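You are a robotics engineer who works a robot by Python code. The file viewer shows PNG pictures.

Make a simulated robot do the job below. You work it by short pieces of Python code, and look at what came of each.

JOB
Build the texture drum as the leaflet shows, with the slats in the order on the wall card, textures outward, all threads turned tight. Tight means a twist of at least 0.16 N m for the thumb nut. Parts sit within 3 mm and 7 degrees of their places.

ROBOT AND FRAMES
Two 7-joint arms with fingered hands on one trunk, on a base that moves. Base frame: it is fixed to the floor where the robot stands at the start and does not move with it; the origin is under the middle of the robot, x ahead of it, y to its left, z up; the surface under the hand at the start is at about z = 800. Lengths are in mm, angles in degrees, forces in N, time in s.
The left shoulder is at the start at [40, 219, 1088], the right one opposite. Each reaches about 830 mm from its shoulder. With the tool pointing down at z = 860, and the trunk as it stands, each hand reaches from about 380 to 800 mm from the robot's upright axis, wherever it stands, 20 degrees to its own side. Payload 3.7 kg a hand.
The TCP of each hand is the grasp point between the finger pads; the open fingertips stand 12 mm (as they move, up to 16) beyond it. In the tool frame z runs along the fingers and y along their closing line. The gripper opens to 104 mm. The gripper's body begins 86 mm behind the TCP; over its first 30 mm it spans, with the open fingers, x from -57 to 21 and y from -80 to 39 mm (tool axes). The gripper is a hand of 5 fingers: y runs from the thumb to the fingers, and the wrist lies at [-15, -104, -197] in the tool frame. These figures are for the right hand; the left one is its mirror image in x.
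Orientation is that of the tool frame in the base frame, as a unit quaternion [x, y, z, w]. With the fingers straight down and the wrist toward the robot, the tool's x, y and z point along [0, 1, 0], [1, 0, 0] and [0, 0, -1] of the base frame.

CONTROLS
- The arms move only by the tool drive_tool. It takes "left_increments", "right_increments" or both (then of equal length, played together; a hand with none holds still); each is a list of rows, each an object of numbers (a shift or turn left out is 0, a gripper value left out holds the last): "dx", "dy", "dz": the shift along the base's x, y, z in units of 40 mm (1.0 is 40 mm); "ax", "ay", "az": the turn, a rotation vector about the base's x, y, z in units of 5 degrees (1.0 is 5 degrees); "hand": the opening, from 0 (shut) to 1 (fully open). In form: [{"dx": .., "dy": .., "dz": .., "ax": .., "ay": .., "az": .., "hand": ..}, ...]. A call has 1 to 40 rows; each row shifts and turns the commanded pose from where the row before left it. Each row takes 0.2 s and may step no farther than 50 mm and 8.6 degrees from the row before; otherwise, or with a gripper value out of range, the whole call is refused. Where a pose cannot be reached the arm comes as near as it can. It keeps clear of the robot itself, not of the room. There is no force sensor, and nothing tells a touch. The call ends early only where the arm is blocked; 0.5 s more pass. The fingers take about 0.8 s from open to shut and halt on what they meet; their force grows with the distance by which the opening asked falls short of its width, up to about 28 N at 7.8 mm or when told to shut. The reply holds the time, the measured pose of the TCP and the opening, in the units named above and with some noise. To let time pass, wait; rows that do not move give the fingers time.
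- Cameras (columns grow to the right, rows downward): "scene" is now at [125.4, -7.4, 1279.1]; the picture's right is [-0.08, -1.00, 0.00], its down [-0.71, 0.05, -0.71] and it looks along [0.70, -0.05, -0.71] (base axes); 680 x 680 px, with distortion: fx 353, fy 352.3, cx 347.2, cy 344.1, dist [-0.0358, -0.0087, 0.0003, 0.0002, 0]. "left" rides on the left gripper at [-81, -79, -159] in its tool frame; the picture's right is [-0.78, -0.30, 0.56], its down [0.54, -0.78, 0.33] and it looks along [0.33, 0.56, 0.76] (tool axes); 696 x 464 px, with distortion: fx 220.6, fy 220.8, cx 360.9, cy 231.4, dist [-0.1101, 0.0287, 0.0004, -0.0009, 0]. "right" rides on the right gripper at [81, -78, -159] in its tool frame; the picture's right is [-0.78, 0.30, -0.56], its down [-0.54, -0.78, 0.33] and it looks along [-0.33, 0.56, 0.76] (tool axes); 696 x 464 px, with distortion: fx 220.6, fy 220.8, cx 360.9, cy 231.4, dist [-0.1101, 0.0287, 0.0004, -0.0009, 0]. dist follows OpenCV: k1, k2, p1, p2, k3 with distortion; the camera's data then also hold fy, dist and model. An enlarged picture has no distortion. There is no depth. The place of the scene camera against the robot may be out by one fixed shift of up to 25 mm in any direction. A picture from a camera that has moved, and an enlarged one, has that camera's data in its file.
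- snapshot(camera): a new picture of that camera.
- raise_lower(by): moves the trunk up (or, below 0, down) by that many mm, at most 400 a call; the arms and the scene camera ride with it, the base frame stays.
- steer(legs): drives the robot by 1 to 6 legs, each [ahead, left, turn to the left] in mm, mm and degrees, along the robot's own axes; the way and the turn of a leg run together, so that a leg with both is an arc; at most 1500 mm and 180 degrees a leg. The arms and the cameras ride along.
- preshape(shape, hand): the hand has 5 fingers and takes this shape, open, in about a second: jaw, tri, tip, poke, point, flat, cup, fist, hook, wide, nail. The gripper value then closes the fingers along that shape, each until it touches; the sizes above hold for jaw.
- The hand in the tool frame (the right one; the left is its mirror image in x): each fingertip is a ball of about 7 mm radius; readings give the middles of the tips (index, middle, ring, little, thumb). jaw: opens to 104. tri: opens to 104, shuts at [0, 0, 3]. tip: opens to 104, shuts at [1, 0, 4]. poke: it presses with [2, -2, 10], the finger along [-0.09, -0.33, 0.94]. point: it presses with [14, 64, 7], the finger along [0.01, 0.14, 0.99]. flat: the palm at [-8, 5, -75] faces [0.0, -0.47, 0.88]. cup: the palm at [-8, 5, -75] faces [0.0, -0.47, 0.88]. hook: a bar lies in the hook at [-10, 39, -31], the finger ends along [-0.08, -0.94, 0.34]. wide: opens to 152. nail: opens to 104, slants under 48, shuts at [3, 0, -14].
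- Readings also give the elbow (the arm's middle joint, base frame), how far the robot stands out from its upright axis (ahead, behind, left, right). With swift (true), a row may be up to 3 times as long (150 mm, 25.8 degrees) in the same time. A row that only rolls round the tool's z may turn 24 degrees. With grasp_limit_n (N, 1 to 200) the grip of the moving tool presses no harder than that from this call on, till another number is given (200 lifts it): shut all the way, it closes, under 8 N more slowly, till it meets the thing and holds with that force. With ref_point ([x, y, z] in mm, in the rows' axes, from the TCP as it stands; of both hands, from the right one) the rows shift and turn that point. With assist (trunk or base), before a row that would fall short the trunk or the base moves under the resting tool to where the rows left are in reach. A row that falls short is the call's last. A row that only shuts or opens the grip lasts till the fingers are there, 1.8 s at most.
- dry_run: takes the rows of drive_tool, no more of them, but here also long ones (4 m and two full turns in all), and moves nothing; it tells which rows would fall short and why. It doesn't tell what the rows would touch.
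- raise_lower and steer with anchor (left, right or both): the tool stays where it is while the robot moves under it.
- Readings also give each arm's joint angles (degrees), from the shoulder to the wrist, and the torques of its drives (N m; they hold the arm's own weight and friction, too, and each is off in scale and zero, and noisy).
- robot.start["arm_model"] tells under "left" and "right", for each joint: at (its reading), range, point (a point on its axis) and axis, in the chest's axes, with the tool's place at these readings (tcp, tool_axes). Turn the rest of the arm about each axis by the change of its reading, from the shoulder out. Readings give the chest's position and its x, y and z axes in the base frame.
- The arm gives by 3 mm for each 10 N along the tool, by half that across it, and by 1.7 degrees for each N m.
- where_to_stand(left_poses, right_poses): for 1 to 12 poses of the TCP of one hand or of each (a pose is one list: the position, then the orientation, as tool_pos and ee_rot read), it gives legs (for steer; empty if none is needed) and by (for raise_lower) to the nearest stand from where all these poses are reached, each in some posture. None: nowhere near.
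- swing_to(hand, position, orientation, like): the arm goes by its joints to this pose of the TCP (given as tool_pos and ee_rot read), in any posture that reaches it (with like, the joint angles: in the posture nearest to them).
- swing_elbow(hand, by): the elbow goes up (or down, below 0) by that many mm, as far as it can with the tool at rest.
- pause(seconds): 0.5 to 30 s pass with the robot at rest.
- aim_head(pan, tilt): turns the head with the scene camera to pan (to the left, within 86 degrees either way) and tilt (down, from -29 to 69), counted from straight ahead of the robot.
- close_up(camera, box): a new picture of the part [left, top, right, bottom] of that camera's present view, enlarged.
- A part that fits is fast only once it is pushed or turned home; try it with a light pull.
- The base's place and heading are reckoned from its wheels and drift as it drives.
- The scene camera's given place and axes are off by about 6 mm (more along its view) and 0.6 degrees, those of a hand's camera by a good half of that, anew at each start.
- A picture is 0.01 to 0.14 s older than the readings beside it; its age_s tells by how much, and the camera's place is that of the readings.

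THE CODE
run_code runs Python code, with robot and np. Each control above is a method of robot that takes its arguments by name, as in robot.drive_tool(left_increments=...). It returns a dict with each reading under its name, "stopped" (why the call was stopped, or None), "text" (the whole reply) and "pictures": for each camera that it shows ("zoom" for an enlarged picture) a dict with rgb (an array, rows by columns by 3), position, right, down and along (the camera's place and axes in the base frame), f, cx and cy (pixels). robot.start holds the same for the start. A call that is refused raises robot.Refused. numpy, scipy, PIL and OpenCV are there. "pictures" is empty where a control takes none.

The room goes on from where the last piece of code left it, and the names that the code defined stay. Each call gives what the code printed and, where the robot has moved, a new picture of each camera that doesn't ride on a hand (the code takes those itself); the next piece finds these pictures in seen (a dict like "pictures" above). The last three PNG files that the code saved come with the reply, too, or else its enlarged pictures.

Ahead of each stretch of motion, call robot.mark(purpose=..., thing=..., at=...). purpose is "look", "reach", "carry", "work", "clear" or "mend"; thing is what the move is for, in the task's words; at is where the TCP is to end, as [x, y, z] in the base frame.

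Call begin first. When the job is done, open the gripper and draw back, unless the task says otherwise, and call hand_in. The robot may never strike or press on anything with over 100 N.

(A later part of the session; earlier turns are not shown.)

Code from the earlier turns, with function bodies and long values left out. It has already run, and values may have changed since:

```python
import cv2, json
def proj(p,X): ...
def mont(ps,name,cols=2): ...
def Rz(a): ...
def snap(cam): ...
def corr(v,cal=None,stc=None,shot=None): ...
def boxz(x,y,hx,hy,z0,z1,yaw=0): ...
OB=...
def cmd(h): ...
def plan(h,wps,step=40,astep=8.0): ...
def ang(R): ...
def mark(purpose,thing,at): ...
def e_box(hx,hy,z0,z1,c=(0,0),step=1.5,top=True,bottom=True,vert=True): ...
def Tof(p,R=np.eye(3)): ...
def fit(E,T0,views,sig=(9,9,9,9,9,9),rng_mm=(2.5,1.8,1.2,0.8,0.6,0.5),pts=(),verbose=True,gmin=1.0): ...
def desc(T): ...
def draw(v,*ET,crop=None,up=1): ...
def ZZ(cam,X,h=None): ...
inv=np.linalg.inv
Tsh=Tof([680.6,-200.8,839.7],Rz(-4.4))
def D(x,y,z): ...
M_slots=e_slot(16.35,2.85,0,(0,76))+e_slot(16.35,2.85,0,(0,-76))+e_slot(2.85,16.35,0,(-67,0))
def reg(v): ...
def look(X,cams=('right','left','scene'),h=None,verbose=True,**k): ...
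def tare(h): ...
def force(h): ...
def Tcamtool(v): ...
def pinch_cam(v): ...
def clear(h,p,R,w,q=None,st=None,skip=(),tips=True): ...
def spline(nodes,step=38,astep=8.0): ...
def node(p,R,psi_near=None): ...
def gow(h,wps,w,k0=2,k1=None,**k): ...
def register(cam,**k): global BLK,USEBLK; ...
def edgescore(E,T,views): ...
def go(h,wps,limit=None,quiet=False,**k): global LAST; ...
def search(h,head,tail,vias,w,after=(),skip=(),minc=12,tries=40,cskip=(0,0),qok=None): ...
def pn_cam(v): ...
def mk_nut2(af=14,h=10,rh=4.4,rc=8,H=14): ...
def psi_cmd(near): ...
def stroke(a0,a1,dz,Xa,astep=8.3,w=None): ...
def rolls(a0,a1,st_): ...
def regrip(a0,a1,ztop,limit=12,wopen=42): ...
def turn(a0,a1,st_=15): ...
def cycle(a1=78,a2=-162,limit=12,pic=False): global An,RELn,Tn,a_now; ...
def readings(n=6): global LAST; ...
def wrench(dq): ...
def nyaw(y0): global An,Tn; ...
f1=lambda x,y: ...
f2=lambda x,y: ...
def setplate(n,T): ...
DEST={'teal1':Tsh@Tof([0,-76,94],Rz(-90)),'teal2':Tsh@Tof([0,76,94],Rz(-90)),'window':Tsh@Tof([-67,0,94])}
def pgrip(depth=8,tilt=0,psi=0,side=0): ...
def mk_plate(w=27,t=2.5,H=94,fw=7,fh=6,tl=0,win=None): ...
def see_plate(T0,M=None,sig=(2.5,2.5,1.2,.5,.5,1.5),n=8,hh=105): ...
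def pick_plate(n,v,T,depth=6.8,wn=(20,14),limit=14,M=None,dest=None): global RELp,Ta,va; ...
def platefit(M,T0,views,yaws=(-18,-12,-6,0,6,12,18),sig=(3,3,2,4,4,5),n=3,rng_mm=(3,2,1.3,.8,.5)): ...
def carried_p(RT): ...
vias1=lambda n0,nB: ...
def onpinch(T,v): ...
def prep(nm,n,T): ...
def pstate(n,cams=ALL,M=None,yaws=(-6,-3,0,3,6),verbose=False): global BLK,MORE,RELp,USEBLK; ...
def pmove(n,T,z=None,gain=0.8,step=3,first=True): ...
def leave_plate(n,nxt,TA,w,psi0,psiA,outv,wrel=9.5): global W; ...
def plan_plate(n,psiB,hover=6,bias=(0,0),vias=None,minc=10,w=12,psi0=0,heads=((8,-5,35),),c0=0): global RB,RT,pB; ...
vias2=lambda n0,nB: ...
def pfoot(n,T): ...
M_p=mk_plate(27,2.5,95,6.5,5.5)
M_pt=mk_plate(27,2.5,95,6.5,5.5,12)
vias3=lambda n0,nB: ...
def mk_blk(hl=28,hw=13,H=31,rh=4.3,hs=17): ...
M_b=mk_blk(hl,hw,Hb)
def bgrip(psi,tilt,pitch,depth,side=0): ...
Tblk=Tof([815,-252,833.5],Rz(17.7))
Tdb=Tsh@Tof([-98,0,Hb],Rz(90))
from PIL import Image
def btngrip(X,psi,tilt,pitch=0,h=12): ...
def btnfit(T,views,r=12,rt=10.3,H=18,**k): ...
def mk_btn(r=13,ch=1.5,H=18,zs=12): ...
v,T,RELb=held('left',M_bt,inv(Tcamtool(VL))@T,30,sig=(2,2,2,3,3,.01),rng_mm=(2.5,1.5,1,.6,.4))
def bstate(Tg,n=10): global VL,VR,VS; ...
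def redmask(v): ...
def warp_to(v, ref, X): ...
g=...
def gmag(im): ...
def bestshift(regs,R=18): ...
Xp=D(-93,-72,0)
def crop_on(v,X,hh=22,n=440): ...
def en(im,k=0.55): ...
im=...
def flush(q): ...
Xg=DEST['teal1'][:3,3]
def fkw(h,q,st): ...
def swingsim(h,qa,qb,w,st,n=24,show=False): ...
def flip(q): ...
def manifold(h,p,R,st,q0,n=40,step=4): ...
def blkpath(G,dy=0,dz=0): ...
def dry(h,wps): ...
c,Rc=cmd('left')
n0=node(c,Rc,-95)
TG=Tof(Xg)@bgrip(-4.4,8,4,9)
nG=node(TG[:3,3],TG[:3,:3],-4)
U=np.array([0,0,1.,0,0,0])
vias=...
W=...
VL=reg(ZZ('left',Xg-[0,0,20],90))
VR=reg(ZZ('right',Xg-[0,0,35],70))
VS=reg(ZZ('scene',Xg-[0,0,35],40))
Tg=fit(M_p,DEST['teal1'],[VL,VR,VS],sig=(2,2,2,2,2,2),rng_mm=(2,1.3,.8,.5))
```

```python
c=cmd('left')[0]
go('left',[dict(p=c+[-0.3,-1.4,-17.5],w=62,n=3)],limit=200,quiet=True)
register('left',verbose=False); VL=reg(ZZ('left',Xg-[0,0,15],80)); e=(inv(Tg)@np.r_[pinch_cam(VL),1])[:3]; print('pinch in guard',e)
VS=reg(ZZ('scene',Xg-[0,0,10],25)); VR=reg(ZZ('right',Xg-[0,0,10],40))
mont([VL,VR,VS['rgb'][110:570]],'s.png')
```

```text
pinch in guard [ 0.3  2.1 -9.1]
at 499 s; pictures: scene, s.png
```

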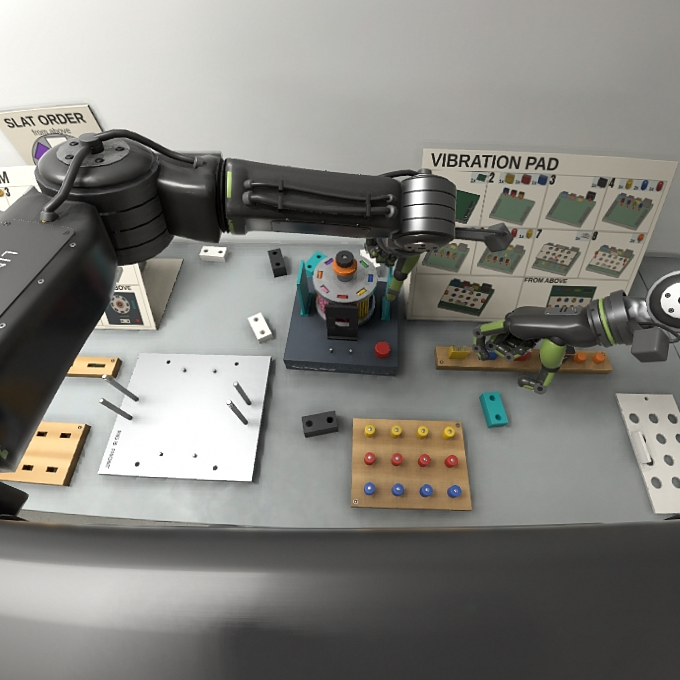

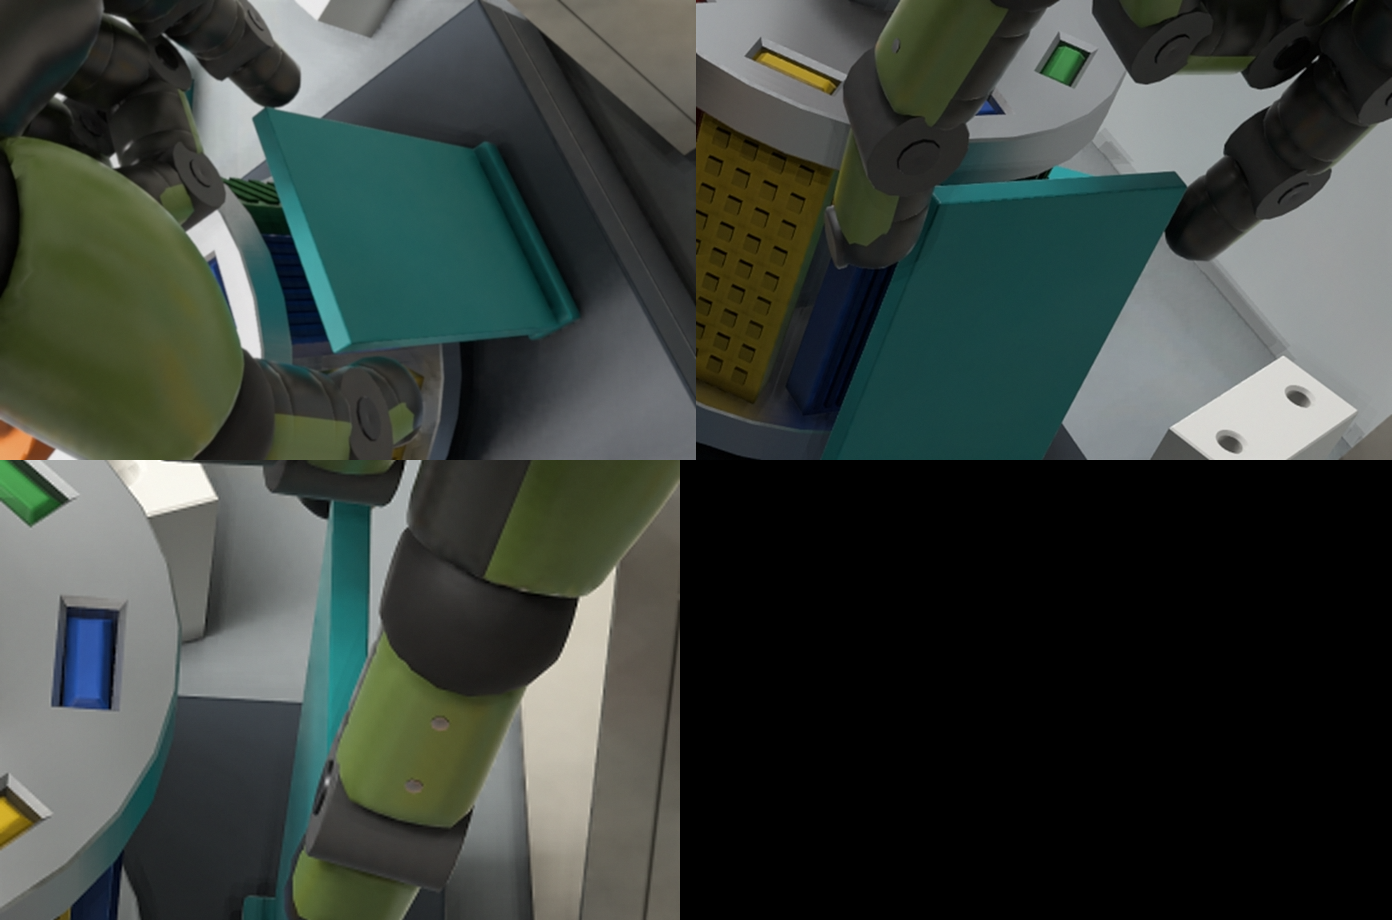

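```python
sR=snap('right'); uF=proj(corr(sR),D(-30,-80,3)); uT=proj(corr(sR),Xg-[0,0,8])
def rawz(cam,u,h): 
    return robot.close_up(camera=cam,box=[int(u[0]-1.5*h),int(u[1]-h),int(u[0]+1.5*h),int(u[1]+h)])['pictures']['zoom']['rgb']
f0=rawz('right',uF,36); t0_=rawz('right',uT,36)
tare('left')
go('left',[dict(w=0,n=1)],limit=12); print('F',force('left'))
f1=rawz('right',uF,36); t1_=rawz('right',uT,36)
def ana(a,b,k=1.6): return np.clip(np.stack([g(a),g(b),g(b)],-1)*k,0,255).astype(np.uint8)
g=lambda im:cv2.cvtColor(im,cv2.COLOR_RGB2GRAY)*1.0
mont([f1,t1_,ana(f0,f1,2.2),ana(t0_,t1_)],'s.png')
```

```text
left at [ 674.6 -279.3  930.6] psi,tilt,pitch [-3.5  8.1  4.2] off cmd [-0.1 -0.8 -3.4] [0.1 0.3 0.3] w 48.3 tips [0.3, 31.2, 4.5] [-0.3, -33.2, 3.0] q [82.9, 0.9, -99.6, 85.2, 49.6, -83.4, 84.1] z 1233.9
F [ 0.7 -0.5 -1.6]
at 501 s; pictures: scene, s.png
```

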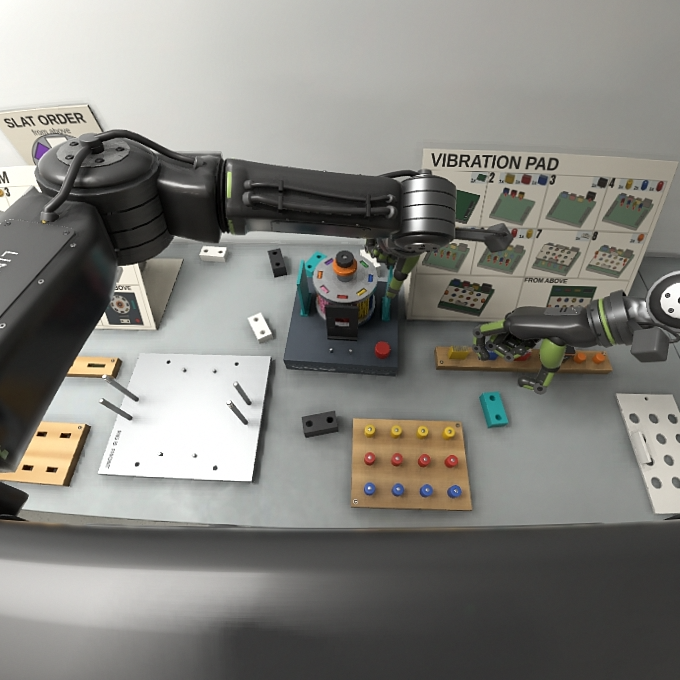

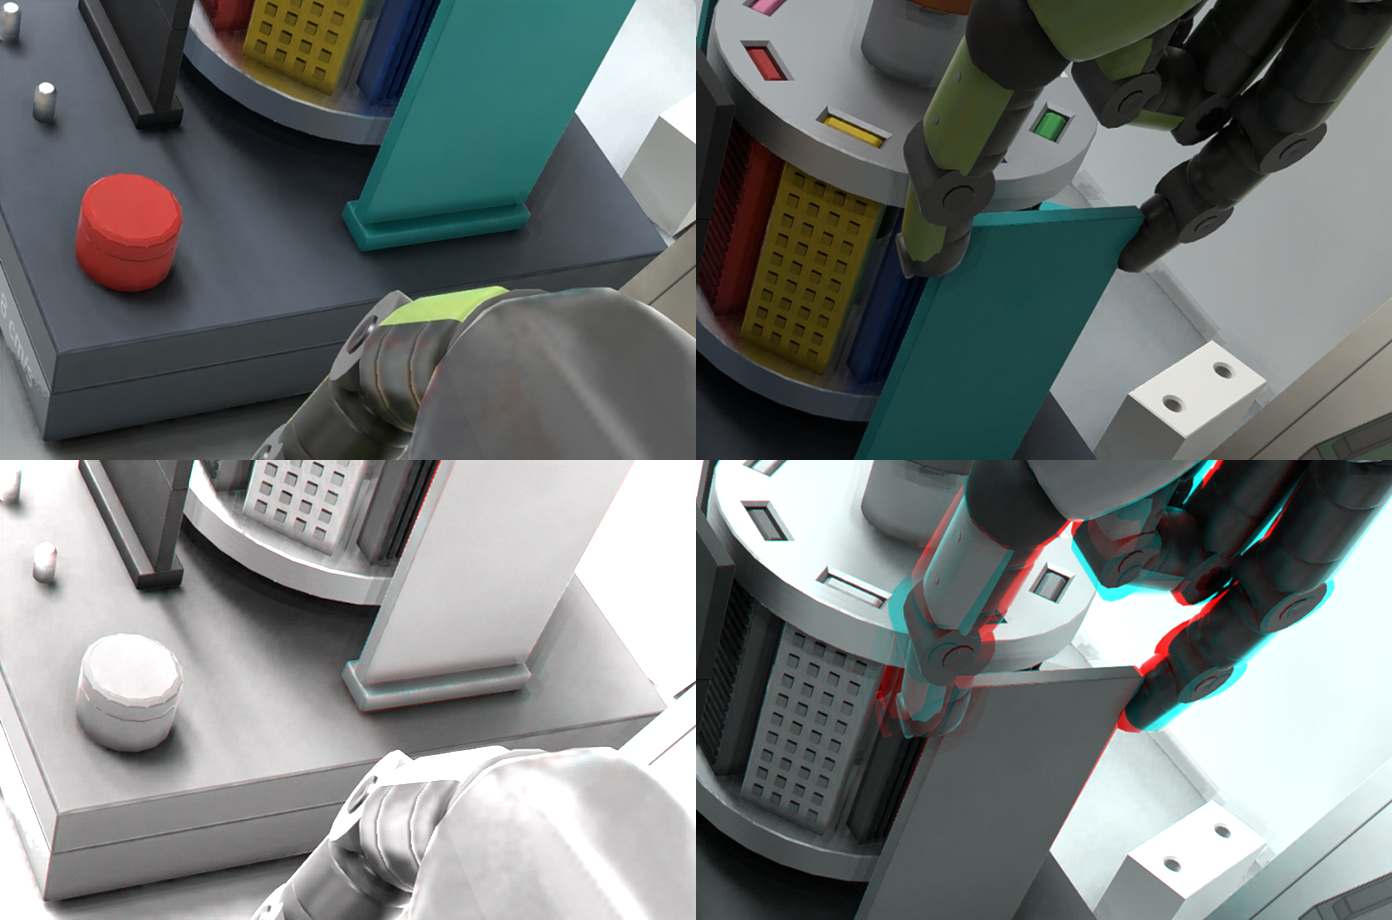

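```python
def subshift(a,b,reg_,R=16):
    x0,y0,x1,y1=reg_; A,B=gmag(a),gmag(b); t=A[y0:y1,x0:x1]; s=np.pad(B,R,mode='edge')[y0:y1+2*R,x0:x1+2*R]; o=cv2.matchTemplate(s,t,cv2.TM_CCOEFF_NORMED)
    j,i=np.unravel_index(o.argmax(),o.shape); j=min(max(j,1),2*R-1); i=min(max(i,1),2*R-1)
    f=lambda a,b,c:0.5*(a-c)/(a-2*b+c); return np.array([i-R+f(*o[j,i-1:i+2]),j-R+f(*o[j-1:j+2,i])])
def gstate():
    global fN,tN
    fN=rawz('right',uF,36); tN=rawz('right',uT,36)
    b=subshift(f1,fN,(30,70,200,300)); print('base px',b,'foot rel px',subshift(f1,fN,(335,185,540,262))-b, 'thumb rel px',subshift(t1_,tN,(205,140,305,280),24)-subshift(t1_,tN,(30,60,190,380)),'guard top',subshift(t1_,tN,(290,195,440,240),24)-subshift(t1_,tN,(30,60,190,380)))
    mont([ana(f1,fN,2.2),ana(t1_,tN)],'s.png')
c_g=cmd('left')[0].copy(); tare('left')
mark('work','teal guard',c_g+[0,0,2.5])
go('left',[dict(p=c_g+[0,0,2.5],n=2)],limit=12); print('F',force('left')); gstate()
```

```text
left at [ 676.4 -277.7  935.8] psi,tilt,pitch [-3.5  8.1  4.2] off cmd [ 1.7  0.8 -0.7] [0.1 0.3 0.3] w 48.1 tips [0.3, 31.2, 4.5] [-0.3, -33.2, 3.0] q [83.1, 1.1, -99.3, 85.5, 49.9, -83.7, 83.9] z 1233.9
F [ 0.2  0.  -0.1]
base px [-0.2 -0.3] foot rel px [ 3.4 -8.4] thumb rel px [  3.9 -15.6] guard top [  4.8 -14.7]
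at 502 s; pictures: scene, s.png
```

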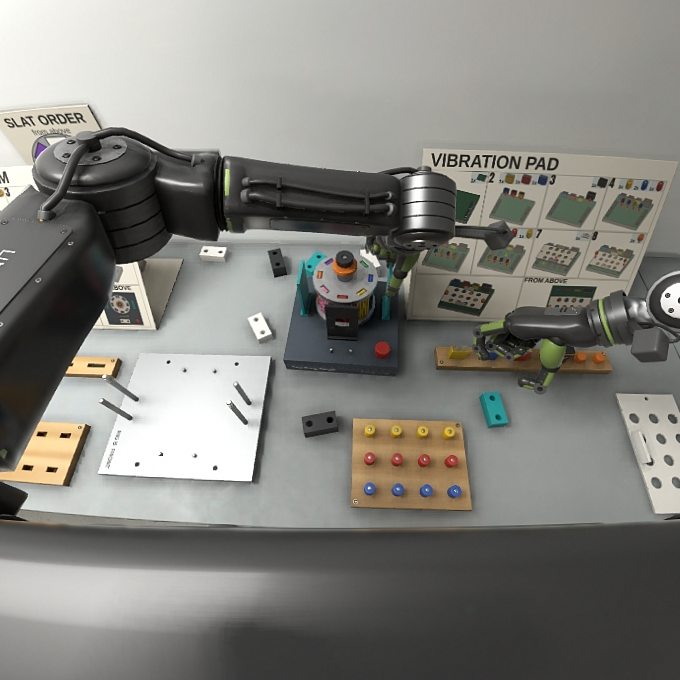

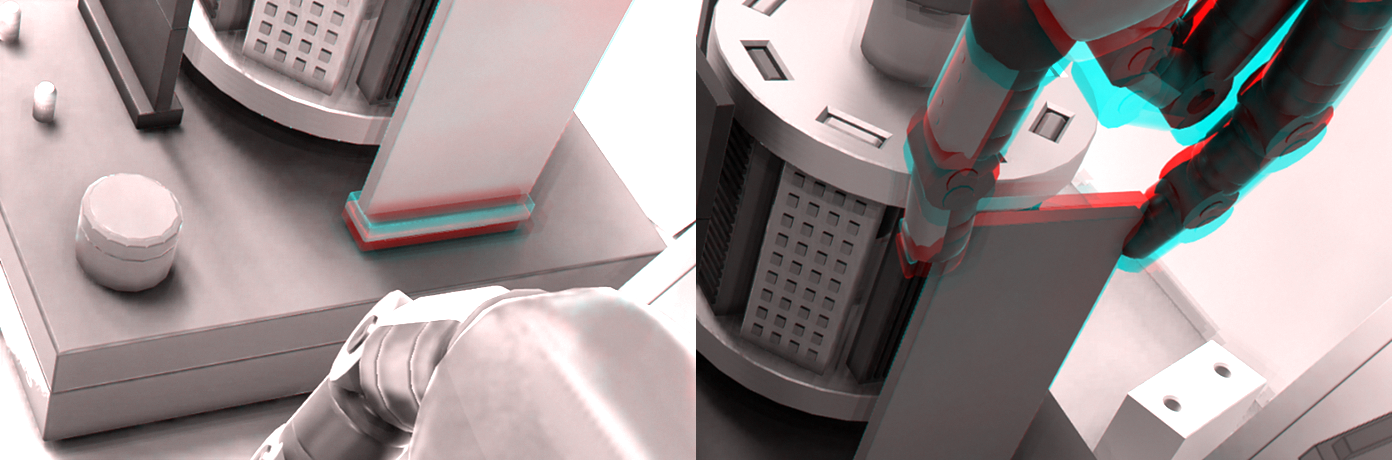

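```python
go('left',[dict(p=c_g+[0,0,15.5],n=3)],limit=14); print('F',force('left'))
register('left',verbose=False); VL=reg(ZZ('left',Xg-[0,0,15],80))
RELp=inv(Tcamtool(VL))@Tof(Tg[:3,3]+[0.5,0,16],Tg[:3,:3])
A_,Tg2=pstate('teal1',yaws=(-3,0,3))
z=reg(ZZ('right',D(0,-76,6),26)); Image.fromarray(en(draw(z,(M_pt,Tg2),(M_slots,Tsh)),.7)).save('s.png')
```

```text
left at [ 675.1 -278.2  948.5] psi,tilt,pitch [-3.5  8.1  4.2] off cmd [ 0.4  0.3 -1. ] [0.1 0.3 0.3] w 47.5 tips [-1.5, 31.4, 4.2] [1.0, -31.9, 3.6] q [84.3, 1.3, -98.1, 86.2, 50.9, -84.9, 83.3] z 1233.9
F [ 0.2 -0.3  0. ]
own top [ 0.5  0.3 17. ] foot [ 0.8  0.4 17. ] rot [ 0.1 -0.1  0.1]
all top [-0.2  2.1 17.2] foot [ 0.6 -0.5 17.3] rot [-1.4 -0.4 -0. ]
[485, 482, 481, 481, 481]
at 503 s; pictures: scene, a.png, s.png
```

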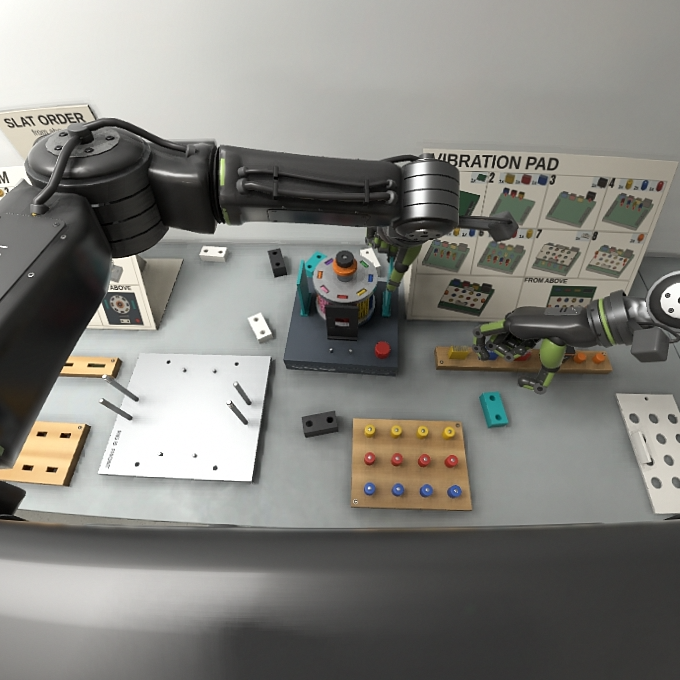

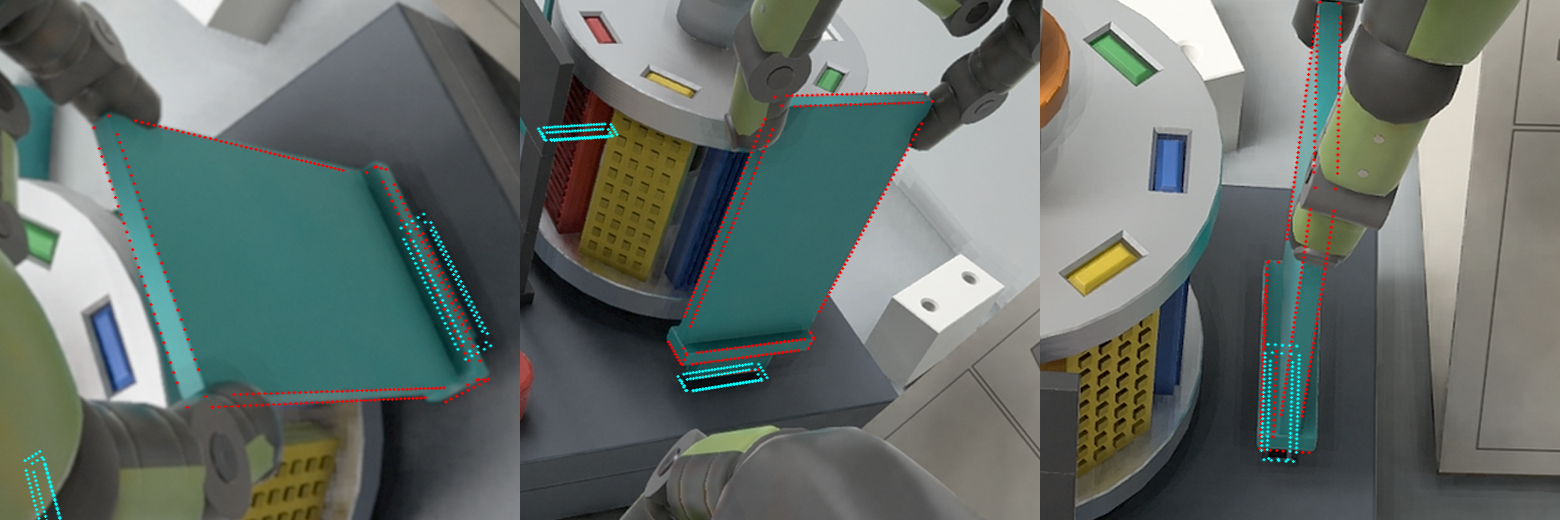

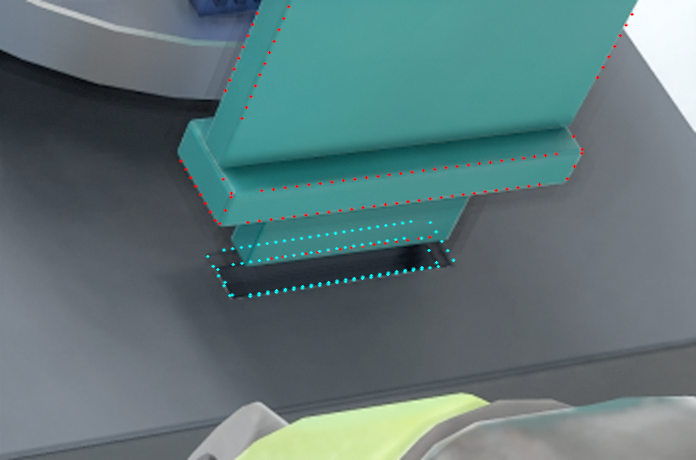

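```python
pmove('teal1',Tg2,z=7,gain=0.8,step=3.5); F=force('left')
c=cmd('left')[0]
if abs(F[2])<3.5:
    go('left',[dict(p=c+[0,0,-12.5],n=4)],limit=18); print('F',force('left'))
gstate()
```

```text
left at [ 673.6 -277.7  938.7] psi,tilt,pitch [-3.7  8.4  2.6] off cmd [ 0.6  0.9 -0.5] [-0.1 -0.   0.1] w 47.5 tips [-1.5, 31.4, 4.2] [1.0, -31.9, 3.6] q [83.2, 1.2, -99.4, 87.0, 48.2, -84.7, 85.3] z 1233.9
F [-0.9  0.1 -0.4]
left at [ 673.9 -277.4  928.8] psi,tilt,pitch [-3.7  8.3  2.5] off cmd [0.9 1.2 2.1] [-0.2 -0.1  0.1] w 46.1 tips [1.2, 30.9, 3.4] [-0.7, -32.0, 3.1] q [82.2, 1.1, -99.9, 86.4, 47.1, -83.9, 85.4] z 1233.3
F [-1.1  0.8  9.1]
base px [1.4 0.2] foot rel px [0.5 0.9] thumb rel px [-7.3 12.4] guard top [-0.6 -2.3]
at 505 s; pictures: scene, s.png
```

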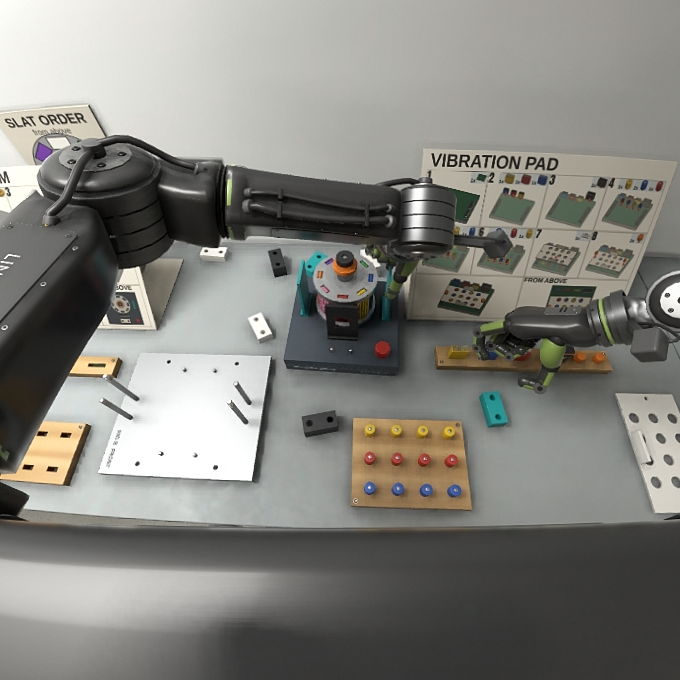

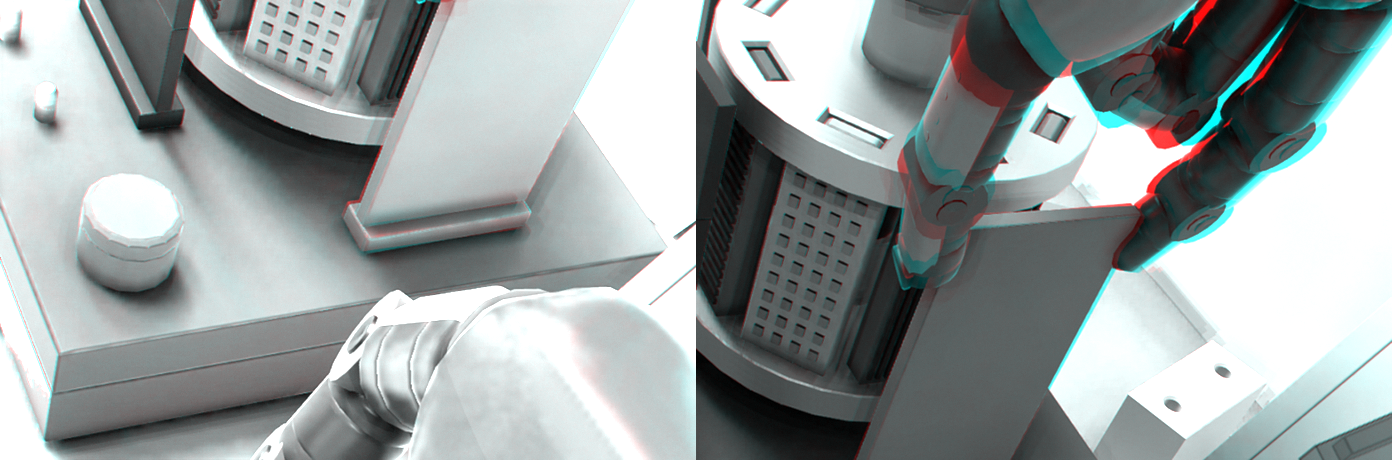

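```python
c=cmd('left')[0]
go('left',[dict(p=c+[0,0,-2.8],n=2)],limit=20); print('F',force('left')); gstate()
c_gp=cmd('left')[0].copy()
go('left',[dict(p=c_gp+[0,0,7.2],n=3)],limit=16); print('F',force('left')); gstate()
```

```text
left at [ 674.  -277.3  929.2] psi,tilt,pitch [-3.5  8.2  2.2] off cmd [1.  1.2 5.3] [-0.2 -0.3  0.3] w 45.5 tips [1.2, 30.9, 3.4] [-0.3, -31.8, 3.7] q [82.0, 1.0, -99.9, 86.4, 46.8, -83.9, 85.6] z 1233.3
F [-0.8  0.7 11.4]
base px [ 0.7 -0.2] foot rel px [0.3 0.8] thumb rel px [-8.4 12.9] guard top [ 0.6 -2.4]
left at [ 673.3 -278.8  929.3] psi,tilt,pitch [-3.6  8.3  2.3] off cmd [ 0.3 -0.2 -1.8] [-0.2 -0.3  0.2] w 45.5 tips [-0.5, 31.4, 4.4] [-0.3, -31.8, 3.7] q [82.2, 1.1, -99.8, 86.8, 47.0, -84.4, 85.6] z 1233.2
F [0.6 0.3 1.5]
base px [-0.1  0.4] foot rel px [-2.3 -0.1] thumb rel px [-10.5   4.5] guard top [-1.8 -2.7]
at 507 s; pictures: scene, s.png
```

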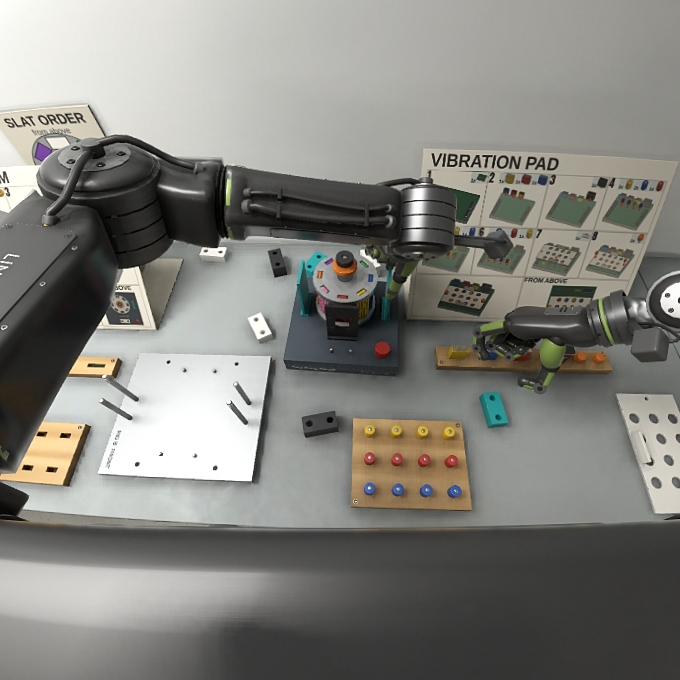

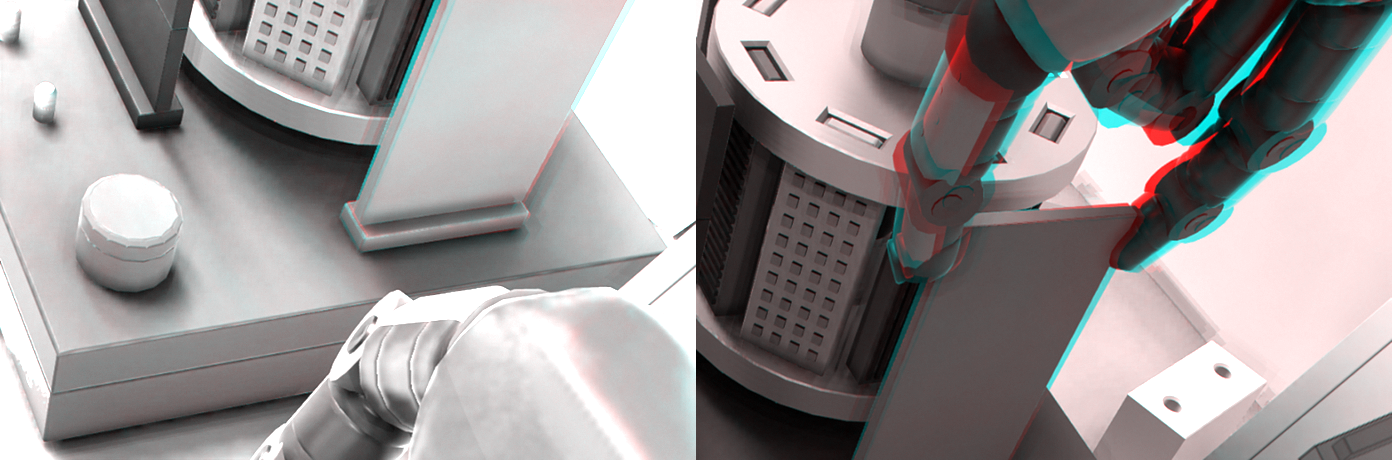

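```python
go('left',[dict(p=c_gp+[0,0,8.8],n=1)],limit=16); print('F',force('left')); gstate()
```

```text
left at [ 673.1 -279.   930.9] psi,tilt,pitch [-3.6  8.3  2.3] off cmd [ 0.1 -0.4 -1.8] [-0.2 -0.3  0.2] w 45.5 tips [-0.5, 31.4, 4.4] [-0.3, -31.8, 3.7] q [82.3, 1.1, -99.7, 86.9, 47.1, -84.5, 85.5] z 1233.2
F [ 0.7 -0.1 -0.9]
base px [-0.3  0. ] foot rel px [-2.1 -1.5] thumb rel px [-8.7  2.2] guard top [-3.4 -4.3]
at 507 s; pictures: scene, s.png
```

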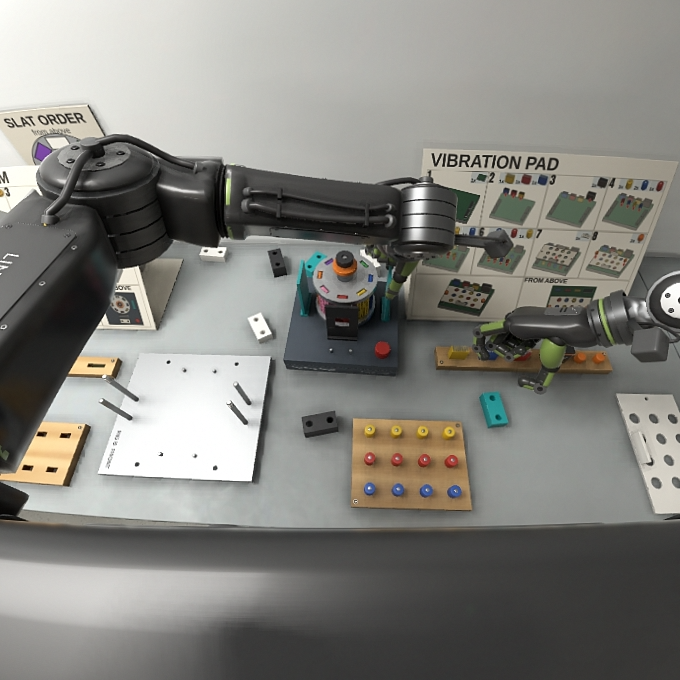

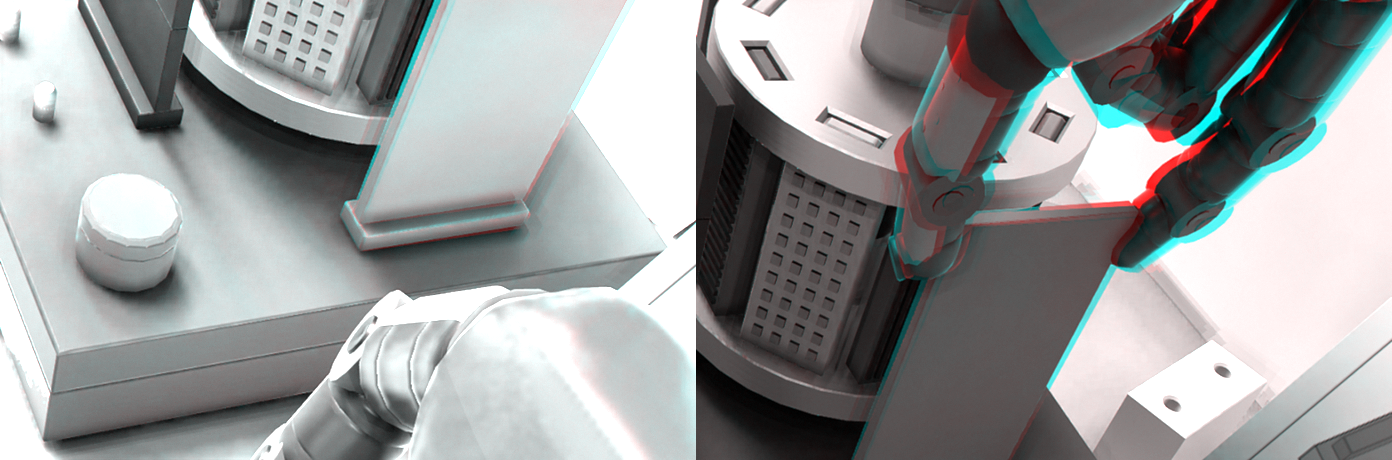

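```python
go('left',[dict(p=c_gp+[0.5,0,4.5],n=2)],limit=14,quiet=True); print('F',force('left')); gstate()
c=cmd('left')[0]; mark('clear','teal guard',c+[0,0,75])
go('left',[dict(p=c+[0,0,1],w=68,n=1),dict(p=c+[0,0,15],n=1),dict(p=c+[8,4,75],n=2)],limit=200)
Xb=Tblk[:3,3]-[0,0,14]
for cam in ('left','right','scene'): register(cam)
BL=reg(ZZ('left',Xb,50)); BR=reg(ZZ('right',Xb,34)); BS=reg(ZZ('scene',Xb,30))
fN=rawz('right',uF,36); print('guard foot px',subshift(f0,fN,(335,185,540,262))-subshift(f0,fN,(30,70,200,300)))
mont([draw(q,(M_b,Tblk))[(110 if q is BS else 0):][:460] for q in (BL,BR,BS)]+[snap('left')['rgb']],'s.png')
```

```text
F [0.7 0.5 2.8]
base px [-0.5 -0.8] foot rel px [-2.4 -0.5] thumb rel px [-10.1   7.6] guard top [ 0.2 -1.2]
left at [ 681.9 -274.3 1001.5] psi,tilt,pitch [-3.6  8.2  2.5] off cmd [ 0.4  0.2 -1.9] [-0.2 -0.   0.2] w 69.7 tips [0.1, 42.0, 4.0] [-1.0, -41.9, 2.8] q [89.1, 2.5, -94.8, 88.5, 53.9, -88.2, 81.7] z 1236.4
reg left 6 shift at target [1.4 1.  0.6] rot [-0.  -0.1  0.1]
reg right 6 shift at target [-0.8  0.1  0.2] rot [-0.2  0.1 -0. ]
reg scene 5 shift at target [-0.4 -0.1 -0.1] rot [-0.1  0.2  0. ]
guard foot px [-2.4 -0.4]
at 509 s; pictures: scene, s.png
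```

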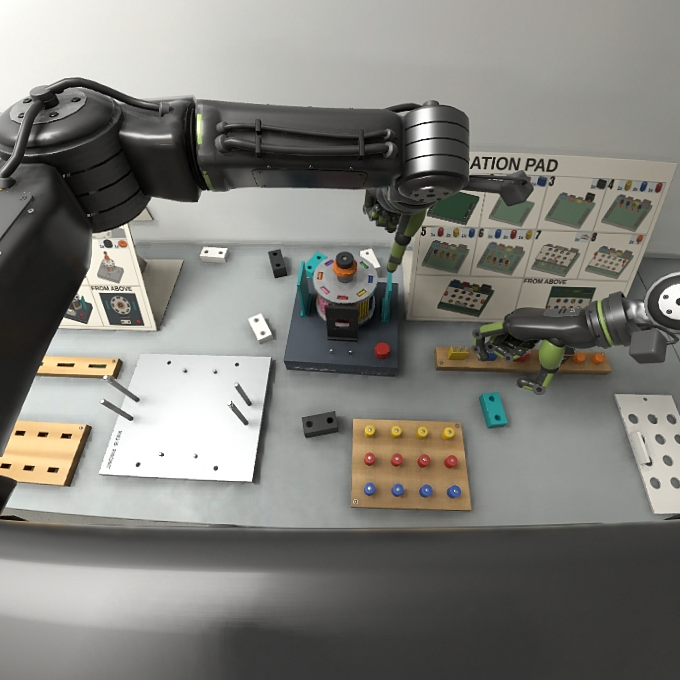

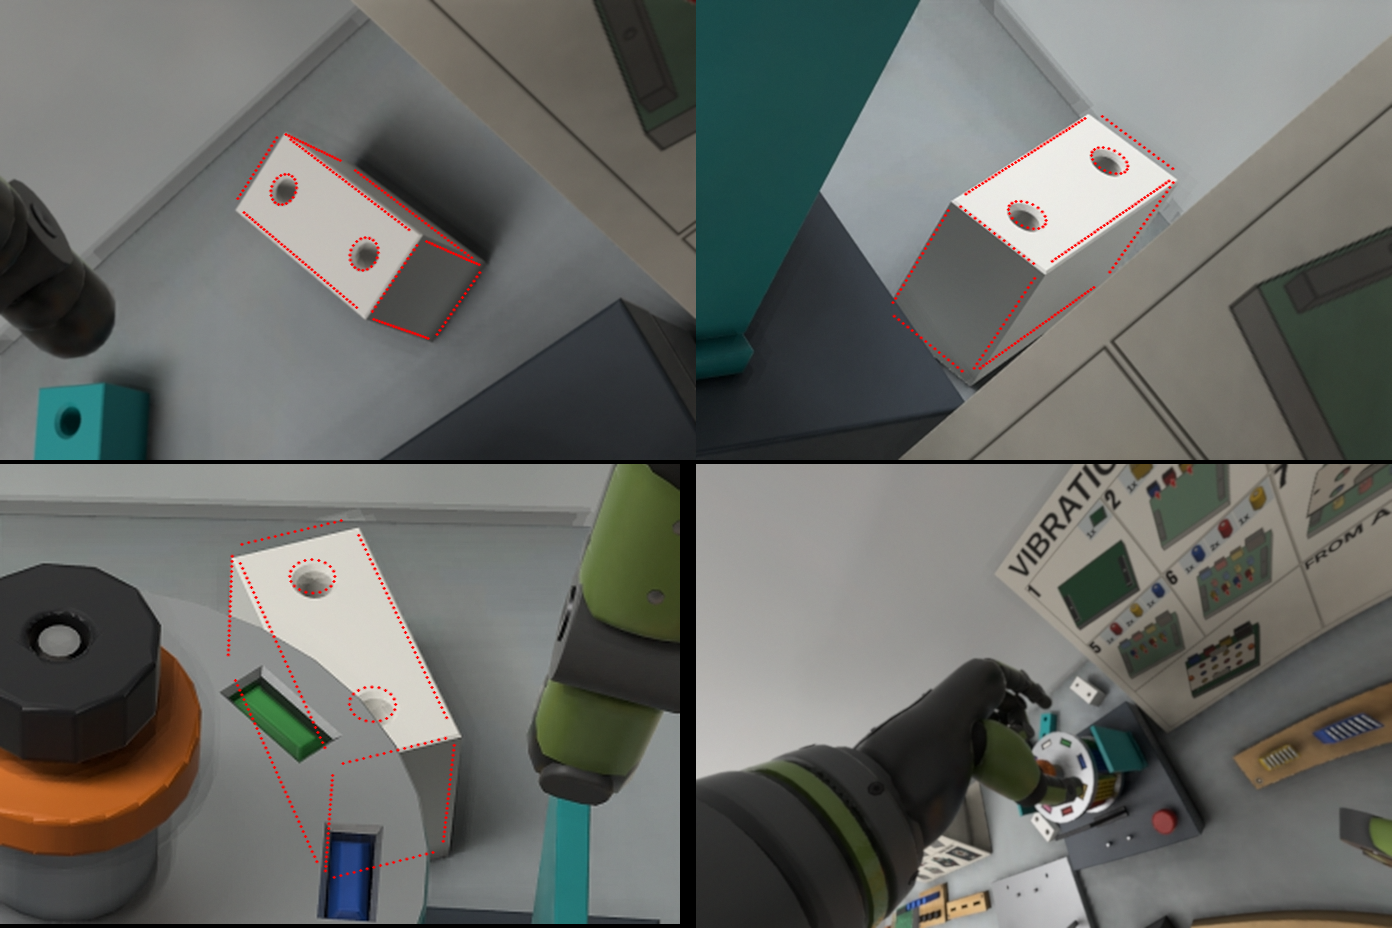

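```python
res=[]; VB=[BL,BR,BS]; cv_=[corr(q) for q in VB]
for hl in (26.5,27,27.5,28):
  for hw in (13,13.5,14,14.5):
    for H in (30,32,34):
        M=mk_blk(hl,hw,H); T=fit(M,Tblk@Tof([-1,0,0]),VB,sig=(3,3,3,.2,.2,3),rng_mm=(2.5,1.5,1,.6,.4),verbose=False)
        res.append((edgescore(np.array(M),T,cv_),hl,hw,H,T))
res.sort(key=lambda r:-r[0])
for r_ in res[:6]: print(np.round(r_[:4],1),desc(r_[4]))
b=res[0]; M_b=mk_blk(*b[1:4]); Tblk=b[4]; BD=b[1:4]
def boxE(n): c_,h_,R_=OB[n]; return [np.r_[R_@e[:3]+c_,R_@e[3:6],0,0,1,0,0,1] for e in e_box(h_[0],h_[1],-h_[2],h_[2],step=6)]
def dr(v,X,col):
    for u in proj(corr(v),X): 
        if 0<=u[0]<v['rgb'].shape[1] and 0<=u[1]<v['rgb'].shape[0]: cv2.circle(im,(int(u[0]),int(u[1])),1,col,-1)
ims=[]
for q in (reg(ZZ('left',Xb+[20,-30,60],130)),reg(ZZ('right',Xb+[20,-30,60],110)),reg(ZZ('scene',Xb+[20,-30,60],70))):
    im=draw(q,(M_b,Tblk)).copy()
    dr(q,np.array(boxE('vib'))[:,:3],(0,255,255)); dr(q,np.array(boxE('vibback'))[:,:3],(255,255,0))
    c_,h_,R_=OB['wall']; dr(q,np.array([c_+R_@[-h_[0],y,800-c_[2]] for y in np.arange(-420,-100,5)]),(255,0,255)); ims.append(im)
mont(ims,'s.png')
```

```text
[497.3  28.   13.   34. ] p [ 814.5 -252.1  833.1] yaw 18.1 lean x -0.0 y 0.2
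[493.1  27.5  13.   34. ] p [ 813.9 -252.3  833.3] yaw 18.1 lean x -0.2 y 0.1
[487.7  28.   13.   32. ] p [ 814.5 -252.1  833.1] yaw 18.0 lean x -0.1 y 0.4
[485.  28.  13.  30.] p [ 814.5 -252.2  833.1] yaw 17.9 lean x -0.2 y 0.7
[484.5  27.5  13.   32. ] p [ 814.1 -252.3  833.2] yaw 17.9 lean x -0.3 y 0.3
[474.4  27.5  13.   30. ] p [ 814.1 -252.3  833.2] yaw 17.9 lean x -0.4 y 0.6
at 509 s; pictures: s.png
```

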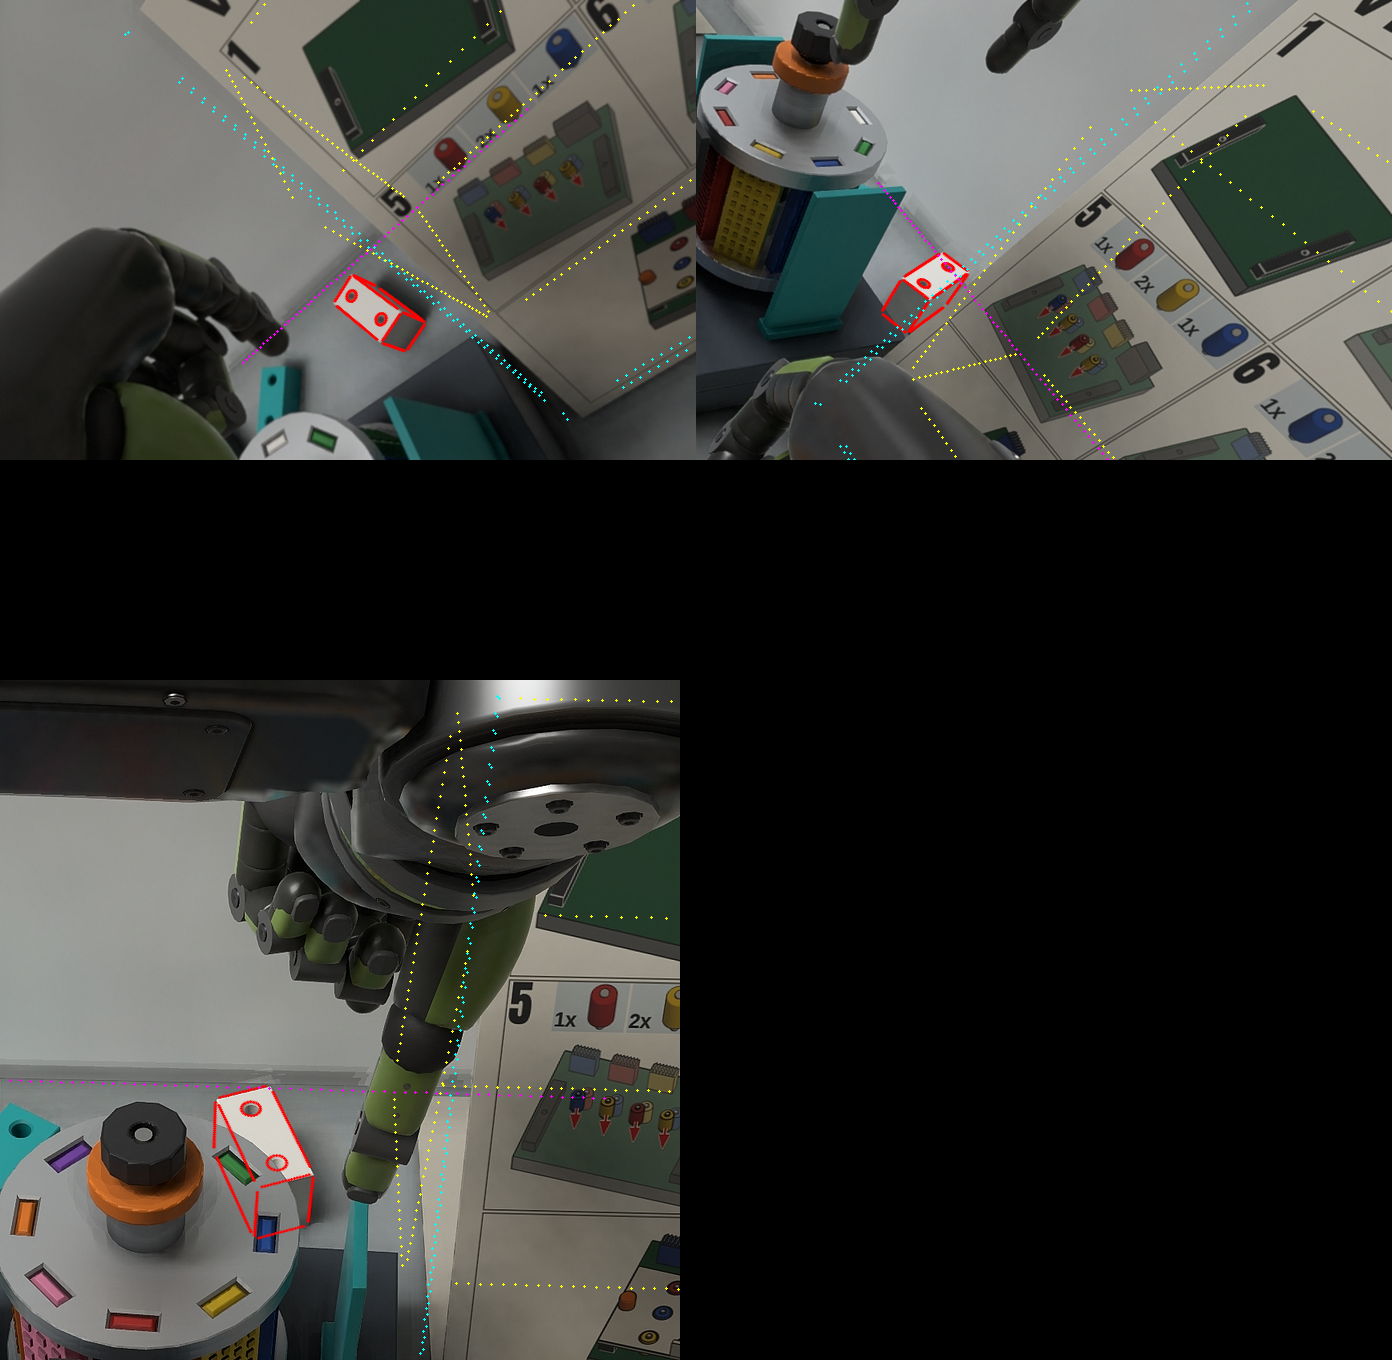

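```python
Tblk=Tof(Tblk[:3,3],Rz(18.0)); Tdb=Tsh@Tof([-98,0,34],Rz(90)); OB['w3']=boxz(*Tblk[:2,3],28,13,800,833.2,18)
cands=[]
for dpsi in (-10,-7,-4,0):
  for tilt in range(-18,-42,-3):
    for pitch in (12,14,16,18):
      for off in (-3,0,3):
        dep=6+34*np.sin(np.radians(pitch))
        G=Tof([0,off,0])@bgrip(dpsi,tilt,pitch,dep); TP=Tblk@G; TQ=Tdb@G
        a=clear('left',TP[:3,3],TP[:3,:3],66,skip=('w3','table'))[:2]; b=clear('left',TQ[:3,3],TQ[:3,:3],64,skip=('pin0','pin1','base'))[0]
        cands.append((min(a[0][0],b[0]),dpsi,tilt,pitch,off,a,b))
cands.sort(key=lambda c:-c[0])
for dp in (-10,-7,-4,0):
    for c_ in [c_ for c_ in cands if c_[1]==dp][:4]: print(c_)
    for c_ in [c_ for c_ in cands if c_[1]==dp and c_[2]<=-30][:2]: print('   ',c_)
Image.fromarray(v['rgb'][::4,::4]).save('s.png')
```

```text
(10.2, -10, -36, 14, 3, [(10.2, 'drum30', 46), (10.3, 'drum45', 46)], (11.9, 'f_window', 0))
(9.9, -10, -36, 16, 3, [(9.9, 'wall', 5), (13.3, 'teal1', 35)], (10.6, 'f_window', 0))
(9.7, -10, -21, 14, 3, [(9.7, 'wall', 5), (11.3, 'drum15', 46)], (13.5, 'f_window', 0))
(9.7, -10, -24, 14, 3, [(9.7, 'drum15', 46), (9.7, 'drum30', 46)], (13.1, 'f_window', 0))
    (10.2, -10, -36, 14, 3, [(10.2, 'drum30', 46), (10.3, 'drum45', 46)], (11.9, 'f_window', 0))
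    (9.9, -10, -36, 16, 3, [(9.9, 'wall', 5), (13.3, 'teal1', 35)], (10.6, 'f_window', 0))
(10.3, -7, -18, 14, 3, [(10.3, 'drum15', 46), (10.3, 'drum0', 46)], (15.7, 'f_window', 0))
(10.0, -7, -36, 18, 3, [(10.0, 'wall', 5), (10.7, 'teal1', 35)], (11.4, 'f_window', 0))
(9.9, -7, -24, 16, 3, [(9.9, 'wall', 5), (10.7, 'drum15', 46)], (14.0, 'f_window', 0))
(9.9, -7, -36, 16, 3, [(9.9, 'drum30', 46), (10.1, 'drum45', 46)], (12.5, 'f_window', 0))
    (10.0, -7, -36, 18, 3, [(10.0, 'wall', 5), (10.7, 'teal1', 35)], (11.4, 'f_window', 0))
    (9.9, -7, -36, 16, 3, [(9.9, 'drum30', 46), (10.1, 'drum45', 46)], (12.5, 'f_window', 0))
(9.9, -4, -18, 16, 3, [(9.9, 'wall', 8), (11.9, 'drum15', 46)], (16.8, 'f_window', 0))
(9.9, -4, -27, 18, 3, [(9.9, 'drum15', 46), (9.9, 'drum30', 46)], (14.7, 'f_window', 0))
(9.8, -4, -36, 18, 3, [(9.8, 'drum30', 46), (9.9, 'drum45', 46)], (13.3, 'f_window', 0))
(9.6, -4, -21, 16, 0, [(9.6, 'wall', 5), (9.8, 'drum15', 46)], (13.7, 'f_window', 0))
    (9.8, -4, -36, 18, 3, [(9.8, 'drum30', 46), (9.9, 'drum45', 46)], (13.3, 'f_window', 0))
    (9.4, -4, -36, 18, 0, [(9.4, 'drum30', 46), (9.8, 'drum45', 46)], (10.8, 'f_window', 0))
(9.7, 0, -21, 18, 3, [(9.7, 'drum15', 46), (9.8, 'drum0', 46)], (18.2, 'f_window', 0))
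(9.4, 0, -18, 16, 0, [(9.4, 'drum0', 46), (9.4, 'drum15', 46)], (16.6, 'f_window', 0))
(9.4, 0, -21, 18, 0, [(9.4, 'wall', 8), (10.0, 'drum15', 46)], (15.5, 'f_window', 0))
(9.1, 0, -18, 18, 3, [(9.1, 'wall', 8), (12.6, 'drum15', 46)], (18.7, 'f_window', 0))
    (2.9, 0, -30, 18, 3, [(2.9, 'drum30', 46), (2.9, 'drum15', 46)], (16.7, 'f_window', 0))
    (2.8, 0, -30, 18, -3, [(2.8, 'drum15', 46), (2.8, 'drum30', 46)], (11.6, 'f_window', 0))
at 509 s; pictures: s.png
```

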